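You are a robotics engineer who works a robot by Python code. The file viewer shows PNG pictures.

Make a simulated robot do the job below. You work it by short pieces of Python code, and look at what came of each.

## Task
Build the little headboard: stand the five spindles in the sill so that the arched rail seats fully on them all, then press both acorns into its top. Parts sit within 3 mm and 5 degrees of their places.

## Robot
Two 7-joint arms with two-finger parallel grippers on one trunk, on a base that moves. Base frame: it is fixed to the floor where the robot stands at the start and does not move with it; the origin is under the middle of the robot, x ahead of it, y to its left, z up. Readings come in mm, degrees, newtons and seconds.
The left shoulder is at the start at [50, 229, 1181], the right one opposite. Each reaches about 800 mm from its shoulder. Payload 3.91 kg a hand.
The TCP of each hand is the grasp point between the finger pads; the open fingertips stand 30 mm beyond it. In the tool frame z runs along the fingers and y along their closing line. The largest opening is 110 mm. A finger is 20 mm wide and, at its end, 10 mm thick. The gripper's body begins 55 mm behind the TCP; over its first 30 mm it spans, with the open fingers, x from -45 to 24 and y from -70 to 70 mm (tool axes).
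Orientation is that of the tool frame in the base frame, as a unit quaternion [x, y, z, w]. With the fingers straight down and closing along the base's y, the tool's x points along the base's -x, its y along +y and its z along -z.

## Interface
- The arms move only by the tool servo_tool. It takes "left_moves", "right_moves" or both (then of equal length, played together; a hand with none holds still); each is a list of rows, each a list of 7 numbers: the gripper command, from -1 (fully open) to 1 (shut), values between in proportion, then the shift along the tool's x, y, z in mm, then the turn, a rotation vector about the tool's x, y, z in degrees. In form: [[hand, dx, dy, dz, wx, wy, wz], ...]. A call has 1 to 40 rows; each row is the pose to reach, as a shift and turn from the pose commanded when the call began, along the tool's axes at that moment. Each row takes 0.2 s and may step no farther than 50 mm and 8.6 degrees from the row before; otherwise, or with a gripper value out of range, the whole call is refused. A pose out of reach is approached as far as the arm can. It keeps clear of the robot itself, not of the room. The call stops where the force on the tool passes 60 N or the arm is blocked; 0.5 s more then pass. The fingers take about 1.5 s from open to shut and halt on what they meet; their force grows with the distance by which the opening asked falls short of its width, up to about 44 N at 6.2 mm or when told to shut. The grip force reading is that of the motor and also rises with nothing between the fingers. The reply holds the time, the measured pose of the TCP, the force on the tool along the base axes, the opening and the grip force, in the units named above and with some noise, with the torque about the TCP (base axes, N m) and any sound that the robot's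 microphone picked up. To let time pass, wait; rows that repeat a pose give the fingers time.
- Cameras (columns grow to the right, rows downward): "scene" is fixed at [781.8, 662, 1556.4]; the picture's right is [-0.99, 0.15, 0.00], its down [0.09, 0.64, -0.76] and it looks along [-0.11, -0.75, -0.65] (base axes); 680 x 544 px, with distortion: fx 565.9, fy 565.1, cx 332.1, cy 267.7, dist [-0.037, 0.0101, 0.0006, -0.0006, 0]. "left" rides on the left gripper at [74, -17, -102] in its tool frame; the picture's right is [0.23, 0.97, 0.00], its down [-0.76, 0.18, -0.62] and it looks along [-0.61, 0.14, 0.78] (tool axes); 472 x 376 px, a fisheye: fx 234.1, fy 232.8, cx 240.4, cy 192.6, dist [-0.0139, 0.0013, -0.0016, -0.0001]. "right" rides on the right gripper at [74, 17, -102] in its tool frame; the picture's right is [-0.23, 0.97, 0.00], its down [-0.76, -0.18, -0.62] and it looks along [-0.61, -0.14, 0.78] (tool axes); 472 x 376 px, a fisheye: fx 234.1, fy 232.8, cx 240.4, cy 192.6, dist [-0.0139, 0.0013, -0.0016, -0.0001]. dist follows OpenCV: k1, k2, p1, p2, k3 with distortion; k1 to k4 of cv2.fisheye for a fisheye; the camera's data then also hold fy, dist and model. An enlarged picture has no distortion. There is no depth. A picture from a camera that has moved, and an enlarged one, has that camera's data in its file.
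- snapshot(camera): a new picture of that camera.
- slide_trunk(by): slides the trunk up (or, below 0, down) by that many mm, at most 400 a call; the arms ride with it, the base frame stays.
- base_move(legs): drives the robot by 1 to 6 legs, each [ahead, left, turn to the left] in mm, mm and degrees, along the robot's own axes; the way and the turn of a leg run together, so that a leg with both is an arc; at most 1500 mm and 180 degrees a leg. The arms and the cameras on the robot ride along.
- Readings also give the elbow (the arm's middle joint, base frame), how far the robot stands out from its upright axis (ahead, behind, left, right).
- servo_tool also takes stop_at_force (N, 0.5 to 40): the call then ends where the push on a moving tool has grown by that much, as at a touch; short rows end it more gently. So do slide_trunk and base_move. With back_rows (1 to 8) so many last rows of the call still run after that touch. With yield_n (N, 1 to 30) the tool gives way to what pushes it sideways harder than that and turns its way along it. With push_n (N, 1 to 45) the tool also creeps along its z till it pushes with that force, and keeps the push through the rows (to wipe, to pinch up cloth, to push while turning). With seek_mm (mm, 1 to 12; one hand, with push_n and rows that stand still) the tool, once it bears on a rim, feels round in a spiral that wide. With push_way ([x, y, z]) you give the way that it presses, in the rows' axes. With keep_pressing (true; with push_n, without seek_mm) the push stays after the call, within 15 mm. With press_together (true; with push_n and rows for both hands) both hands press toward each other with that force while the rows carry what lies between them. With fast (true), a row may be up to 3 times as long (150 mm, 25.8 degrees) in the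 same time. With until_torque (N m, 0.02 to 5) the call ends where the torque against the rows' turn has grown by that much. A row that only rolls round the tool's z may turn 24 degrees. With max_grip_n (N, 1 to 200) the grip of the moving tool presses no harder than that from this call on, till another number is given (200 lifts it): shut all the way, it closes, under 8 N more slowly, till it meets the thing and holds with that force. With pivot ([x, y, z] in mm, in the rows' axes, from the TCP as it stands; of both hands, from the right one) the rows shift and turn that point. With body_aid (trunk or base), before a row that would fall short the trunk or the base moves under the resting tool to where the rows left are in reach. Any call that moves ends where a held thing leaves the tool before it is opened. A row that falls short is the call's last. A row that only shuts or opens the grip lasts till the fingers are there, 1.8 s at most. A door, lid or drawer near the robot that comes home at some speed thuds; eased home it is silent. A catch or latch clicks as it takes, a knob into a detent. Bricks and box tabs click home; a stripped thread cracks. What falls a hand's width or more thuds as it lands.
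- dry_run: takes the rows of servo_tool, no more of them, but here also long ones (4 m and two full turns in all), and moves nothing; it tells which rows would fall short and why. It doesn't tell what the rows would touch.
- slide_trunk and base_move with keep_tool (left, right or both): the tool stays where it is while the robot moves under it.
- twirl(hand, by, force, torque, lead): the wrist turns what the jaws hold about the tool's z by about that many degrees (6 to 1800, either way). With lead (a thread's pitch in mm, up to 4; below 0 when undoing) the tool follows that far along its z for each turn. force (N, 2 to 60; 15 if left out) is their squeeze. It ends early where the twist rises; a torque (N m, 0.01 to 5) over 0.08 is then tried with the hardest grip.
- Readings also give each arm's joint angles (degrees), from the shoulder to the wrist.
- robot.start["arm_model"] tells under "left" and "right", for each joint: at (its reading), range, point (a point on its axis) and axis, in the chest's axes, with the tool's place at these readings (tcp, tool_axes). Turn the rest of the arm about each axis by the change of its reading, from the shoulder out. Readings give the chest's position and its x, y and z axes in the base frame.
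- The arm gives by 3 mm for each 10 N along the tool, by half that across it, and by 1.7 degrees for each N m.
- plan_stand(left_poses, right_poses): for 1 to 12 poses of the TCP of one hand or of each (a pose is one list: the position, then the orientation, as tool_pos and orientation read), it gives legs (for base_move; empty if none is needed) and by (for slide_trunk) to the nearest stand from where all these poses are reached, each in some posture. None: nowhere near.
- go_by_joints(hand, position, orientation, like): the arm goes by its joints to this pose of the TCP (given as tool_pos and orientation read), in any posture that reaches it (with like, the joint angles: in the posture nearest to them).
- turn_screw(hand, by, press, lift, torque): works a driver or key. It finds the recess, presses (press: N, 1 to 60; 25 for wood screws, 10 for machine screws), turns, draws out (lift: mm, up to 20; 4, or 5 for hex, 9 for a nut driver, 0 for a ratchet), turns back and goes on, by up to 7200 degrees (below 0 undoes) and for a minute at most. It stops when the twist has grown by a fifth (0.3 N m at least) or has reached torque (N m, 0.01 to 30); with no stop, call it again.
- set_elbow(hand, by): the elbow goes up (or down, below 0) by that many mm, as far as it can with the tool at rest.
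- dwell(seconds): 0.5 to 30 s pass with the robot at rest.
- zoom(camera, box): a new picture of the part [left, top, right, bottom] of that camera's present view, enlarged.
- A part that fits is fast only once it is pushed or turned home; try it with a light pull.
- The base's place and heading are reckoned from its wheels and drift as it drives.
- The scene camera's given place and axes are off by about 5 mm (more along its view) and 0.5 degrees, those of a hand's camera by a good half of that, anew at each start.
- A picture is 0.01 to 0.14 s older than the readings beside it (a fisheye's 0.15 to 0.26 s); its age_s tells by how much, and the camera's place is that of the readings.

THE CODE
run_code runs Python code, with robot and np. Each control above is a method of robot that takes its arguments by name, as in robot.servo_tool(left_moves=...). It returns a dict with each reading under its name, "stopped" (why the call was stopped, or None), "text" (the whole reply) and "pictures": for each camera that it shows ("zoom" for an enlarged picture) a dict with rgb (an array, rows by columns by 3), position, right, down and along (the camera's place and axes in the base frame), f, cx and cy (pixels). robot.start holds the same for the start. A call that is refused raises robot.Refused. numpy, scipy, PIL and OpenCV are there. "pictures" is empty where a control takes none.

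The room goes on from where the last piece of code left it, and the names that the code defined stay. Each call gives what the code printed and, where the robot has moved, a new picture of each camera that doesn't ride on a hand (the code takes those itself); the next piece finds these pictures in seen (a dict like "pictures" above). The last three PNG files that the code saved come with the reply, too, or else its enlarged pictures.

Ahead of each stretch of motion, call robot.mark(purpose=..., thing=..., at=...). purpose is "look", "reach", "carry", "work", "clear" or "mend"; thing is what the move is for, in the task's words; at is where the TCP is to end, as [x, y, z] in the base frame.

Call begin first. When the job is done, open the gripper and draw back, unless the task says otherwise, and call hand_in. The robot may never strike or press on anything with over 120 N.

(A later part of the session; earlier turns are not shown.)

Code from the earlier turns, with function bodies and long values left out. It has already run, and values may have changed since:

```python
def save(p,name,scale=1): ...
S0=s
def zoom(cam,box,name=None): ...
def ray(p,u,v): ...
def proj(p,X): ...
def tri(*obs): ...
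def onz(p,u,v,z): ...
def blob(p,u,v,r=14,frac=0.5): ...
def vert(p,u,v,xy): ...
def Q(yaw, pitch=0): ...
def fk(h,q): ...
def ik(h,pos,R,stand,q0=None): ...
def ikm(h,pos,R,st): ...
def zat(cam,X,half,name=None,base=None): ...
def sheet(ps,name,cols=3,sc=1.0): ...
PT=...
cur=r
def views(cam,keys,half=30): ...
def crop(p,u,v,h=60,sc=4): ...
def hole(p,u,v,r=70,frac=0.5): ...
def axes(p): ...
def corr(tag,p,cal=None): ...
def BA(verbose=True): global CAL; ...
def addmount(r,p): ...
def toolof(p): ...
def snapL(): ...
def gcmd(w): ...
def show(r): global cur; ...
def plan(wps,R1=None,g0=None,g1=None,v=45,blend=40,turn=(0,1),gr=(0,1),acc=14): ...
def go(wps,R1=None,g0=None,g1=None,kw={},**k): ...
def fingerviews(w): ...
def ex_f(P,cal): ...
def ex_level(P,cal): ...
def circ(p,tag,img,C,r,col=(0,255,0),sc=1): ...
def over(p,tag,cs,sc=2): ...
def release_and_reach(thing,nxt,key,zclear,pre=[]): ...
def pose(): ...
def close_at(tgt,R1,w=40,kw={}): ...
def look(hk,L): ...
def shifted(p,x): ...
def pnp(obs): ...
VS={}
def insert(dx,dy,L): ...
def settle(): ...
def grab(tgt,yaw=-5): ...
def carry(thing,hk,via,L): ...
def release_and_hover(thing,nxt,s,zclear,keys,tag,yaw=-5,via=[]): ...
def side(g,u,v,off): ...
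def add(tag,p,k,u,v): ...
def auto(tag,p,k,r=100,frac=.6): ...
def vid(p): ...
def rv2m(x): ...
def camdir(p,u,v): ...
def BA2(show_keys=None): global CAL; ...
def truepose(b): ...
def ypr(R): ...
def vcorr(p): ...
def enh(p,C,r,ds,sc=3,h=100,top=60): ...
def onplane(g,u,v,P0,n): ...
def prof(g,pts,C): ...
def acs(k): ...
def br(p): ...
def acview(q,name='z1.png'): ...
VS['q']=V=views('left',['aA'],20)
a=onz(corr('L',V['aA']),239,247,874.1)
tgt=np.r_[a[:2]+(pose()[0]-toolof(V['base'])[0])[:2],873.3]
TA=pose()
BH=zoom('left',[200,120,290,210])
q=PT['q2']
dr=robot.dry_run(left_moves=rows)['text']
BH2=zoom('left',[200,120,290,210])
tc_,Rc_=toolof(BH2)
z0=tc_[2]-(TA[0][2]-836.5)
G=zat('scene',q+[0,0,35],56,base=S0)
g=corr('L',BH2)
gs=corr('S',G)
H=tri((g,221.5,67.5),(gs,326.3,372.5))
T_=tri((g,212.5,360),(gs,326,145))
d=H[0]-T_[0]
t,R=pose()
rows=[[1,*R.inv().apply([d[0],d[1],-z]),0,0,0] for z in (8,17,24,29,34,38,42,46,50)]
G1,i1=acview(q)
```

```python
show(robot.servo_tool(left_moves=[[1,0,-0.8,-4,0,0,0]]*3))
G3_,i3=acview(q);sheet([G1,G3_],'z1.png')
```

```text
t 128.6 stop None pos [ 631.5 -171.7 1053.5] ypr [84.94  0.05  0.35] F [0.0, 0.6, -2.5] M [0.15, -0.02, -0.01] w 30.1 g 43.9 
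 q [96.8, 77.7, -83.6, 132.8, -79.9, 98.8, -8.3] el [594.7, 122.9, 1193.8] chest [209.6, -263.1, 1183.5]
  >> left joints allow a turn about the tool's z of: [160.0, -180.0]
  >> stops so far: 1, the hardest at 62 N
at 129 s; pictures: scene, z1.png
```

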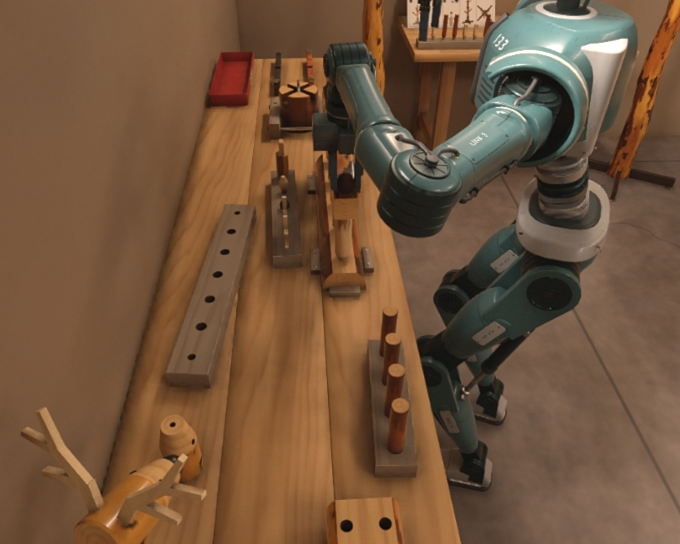

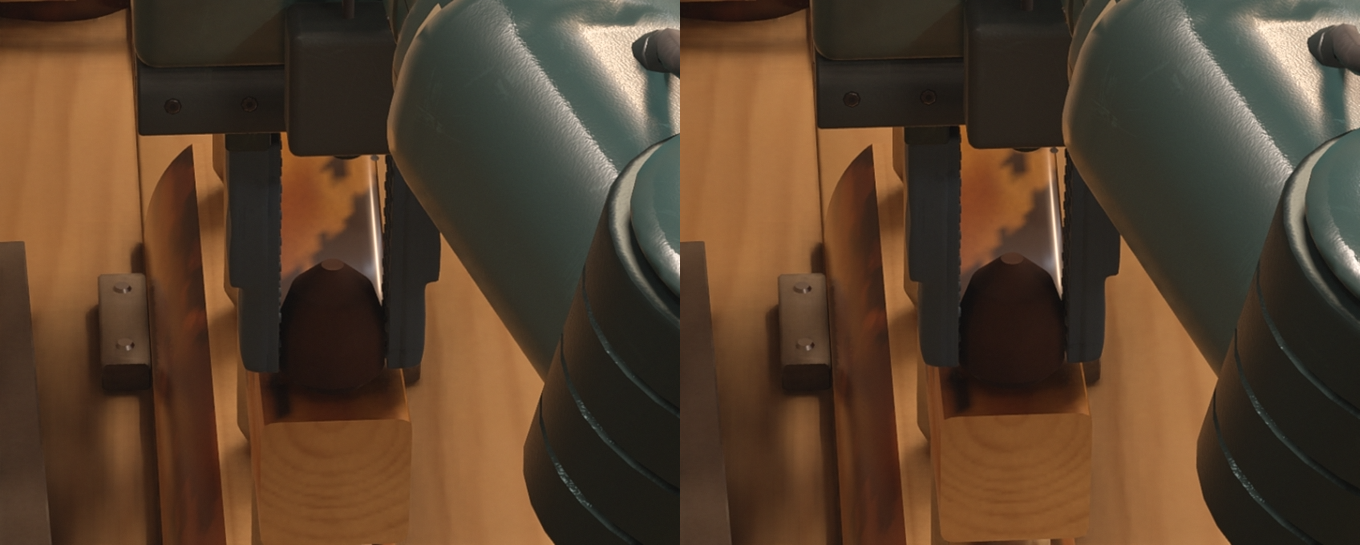

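```python
show(robot.servo_tool(left_moves=[[1,0,0,3,0,0,0],[1,0,0,5,0,0,0]]))
robot.mark(purpose='clear',thing='acorn',at=[660,-120,1220])
show(robot.servo_tool(left_moves=[[gcmd(54),0,0,0,0,0,0]]))
t,R=pose()
rows=plan([[t[0],t[1],1140],[660,-120,1220]],None,gcmd(54),-1,blend=35,acc=11,gr=(0,0.7))
dr=robot.dry_run(left_moves=rows)['text'];print(len(rows),dr)
if 'every row is in reach' not in dr:
    rows=plan([[t[0],t[1],1130],[690,-110,1170]],None,gcmd(54),-1,blend=35,acc=11,gr=(0,0.7));print(robot.dry_run(left_moves=rows)['text'])
show(robot.servo_tool(left_moves=rows));settle()
Ga,ia=acview(PT['q1']);Gb,ib=acview(PT['q2']);sheet([ia,ib],'z1.png')
zoom('scene',[280,65,410,305],'z2.png');zoom('right',[405,115,472,205],'z3.png');
```

```text
t 129.3 stop None pos [ 631.2 -172.9 1051.5] ypr [84.94 -0.1   0.06] F [-0.1, 1.1, 4.0] M [0.03, 0.01, 0.01] w 30.1 g 43.8 
 q [96.4, 77.8, -83.7, 133.1, -80.4, 98.2, -8.2] el [595.3, 122.2, 1194.0] chest [209.1, -263.1, 1183.7]
  >> left joints allow a turn about the tool's z of: [160.0, -180.0]
  >> stops so far: 1, the hardest at 62 N
t 130.5 stop None pos [ 631.4 -172.8 1051.6] ypr [84.93  0.01  0.09] F [-0.5, 0.0, 0.5] M [-0.01, 0.0, 0.0] w 54.5 g 0.1 
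 q [96.5, 77.8, -83.7, 133.0, -80.3, 98.3, -8.2] el [596.2, 124.6, 1192.6] chest [209.4, -263.1, 1183.6]
  >> left joints allow a turn about the tool's z of: [160.0, -180.0]
  >> stops so far: 1, the hardest at 62 N
8 every row is in reach
t 132.7 stop None pos [ 659.  -120.  1219.9] ypr [84.79 -0.07 -0.04] F [-0.3, 0.2, -0.7] M [0.0, -0.02, 0.03] w 109.7 g 0.1 
 q [152.5, 73.6, -115.2, 113.4, -59.6, 115.2, -21.6] el [567.1, 130.2, 1273.6] chest [209.4, -263.1, 1183.4]
  >> left joints allow a turn about the tool's z of: [150.0, -190.0]
  >> stops so far: 1, the hardest at 62 N
t 133.2 stop None pos [ 659.  -120.1 1219.7] ypr [84.82 -0.13 -0.  ] F [0.2, -0.2, 0.7] M [0.0, 0.01, 0.02] w 109.7 g 0.0 
 q [152.4, 73.6, -115.1, 113.5, -59.7, 115.2, -21.5] el [567.1, 130.2, 1273.6] chest [209.4, -263.1, 1183.5]
  >> stops so far: 1, the hardest at 62 N
at 133 s; pictures: scene, z1.png, z2.png, z3.png
```

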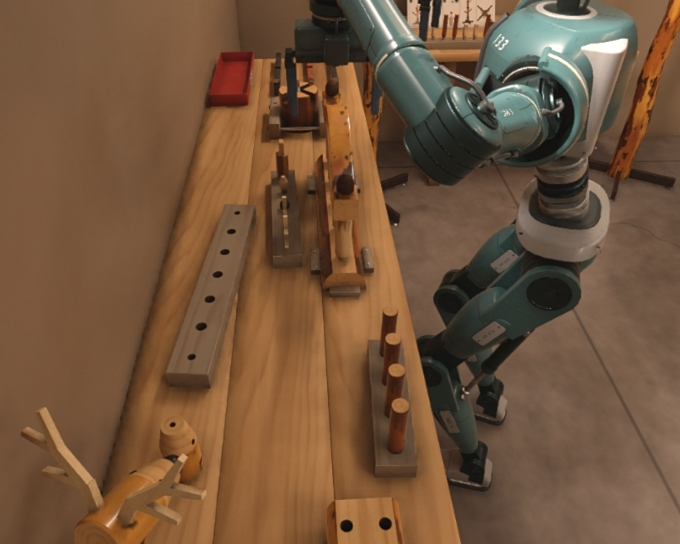

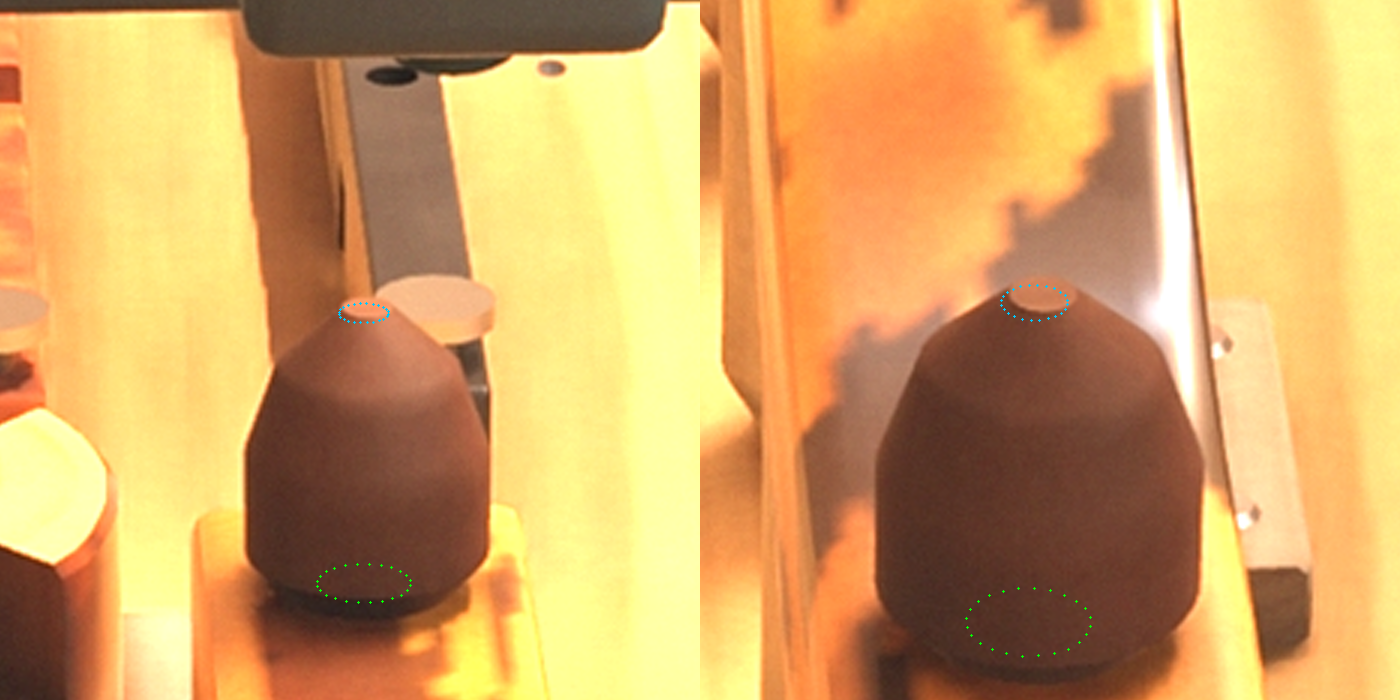

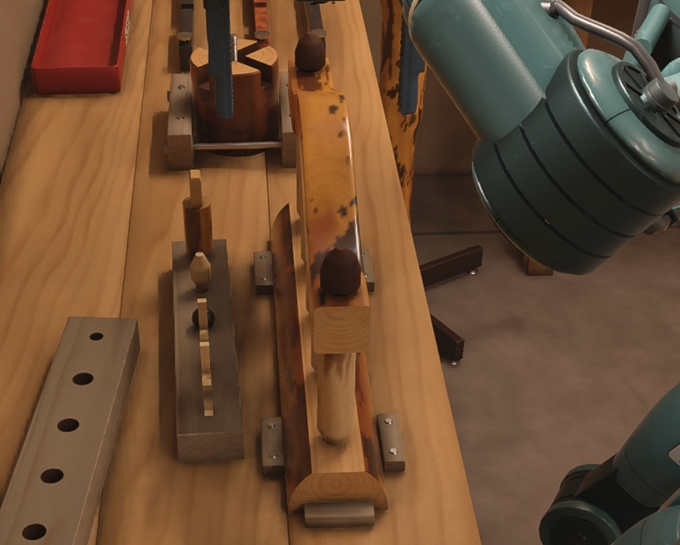

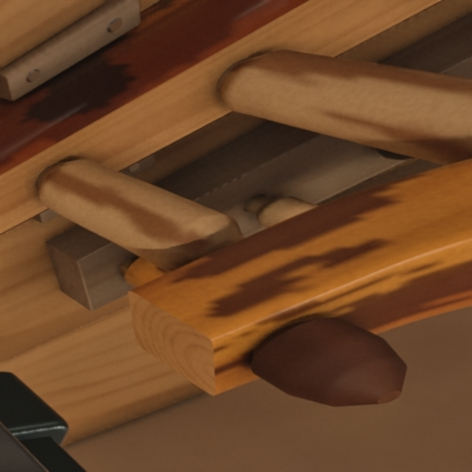

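Request:
hand_in()

```text
Handed in.
```

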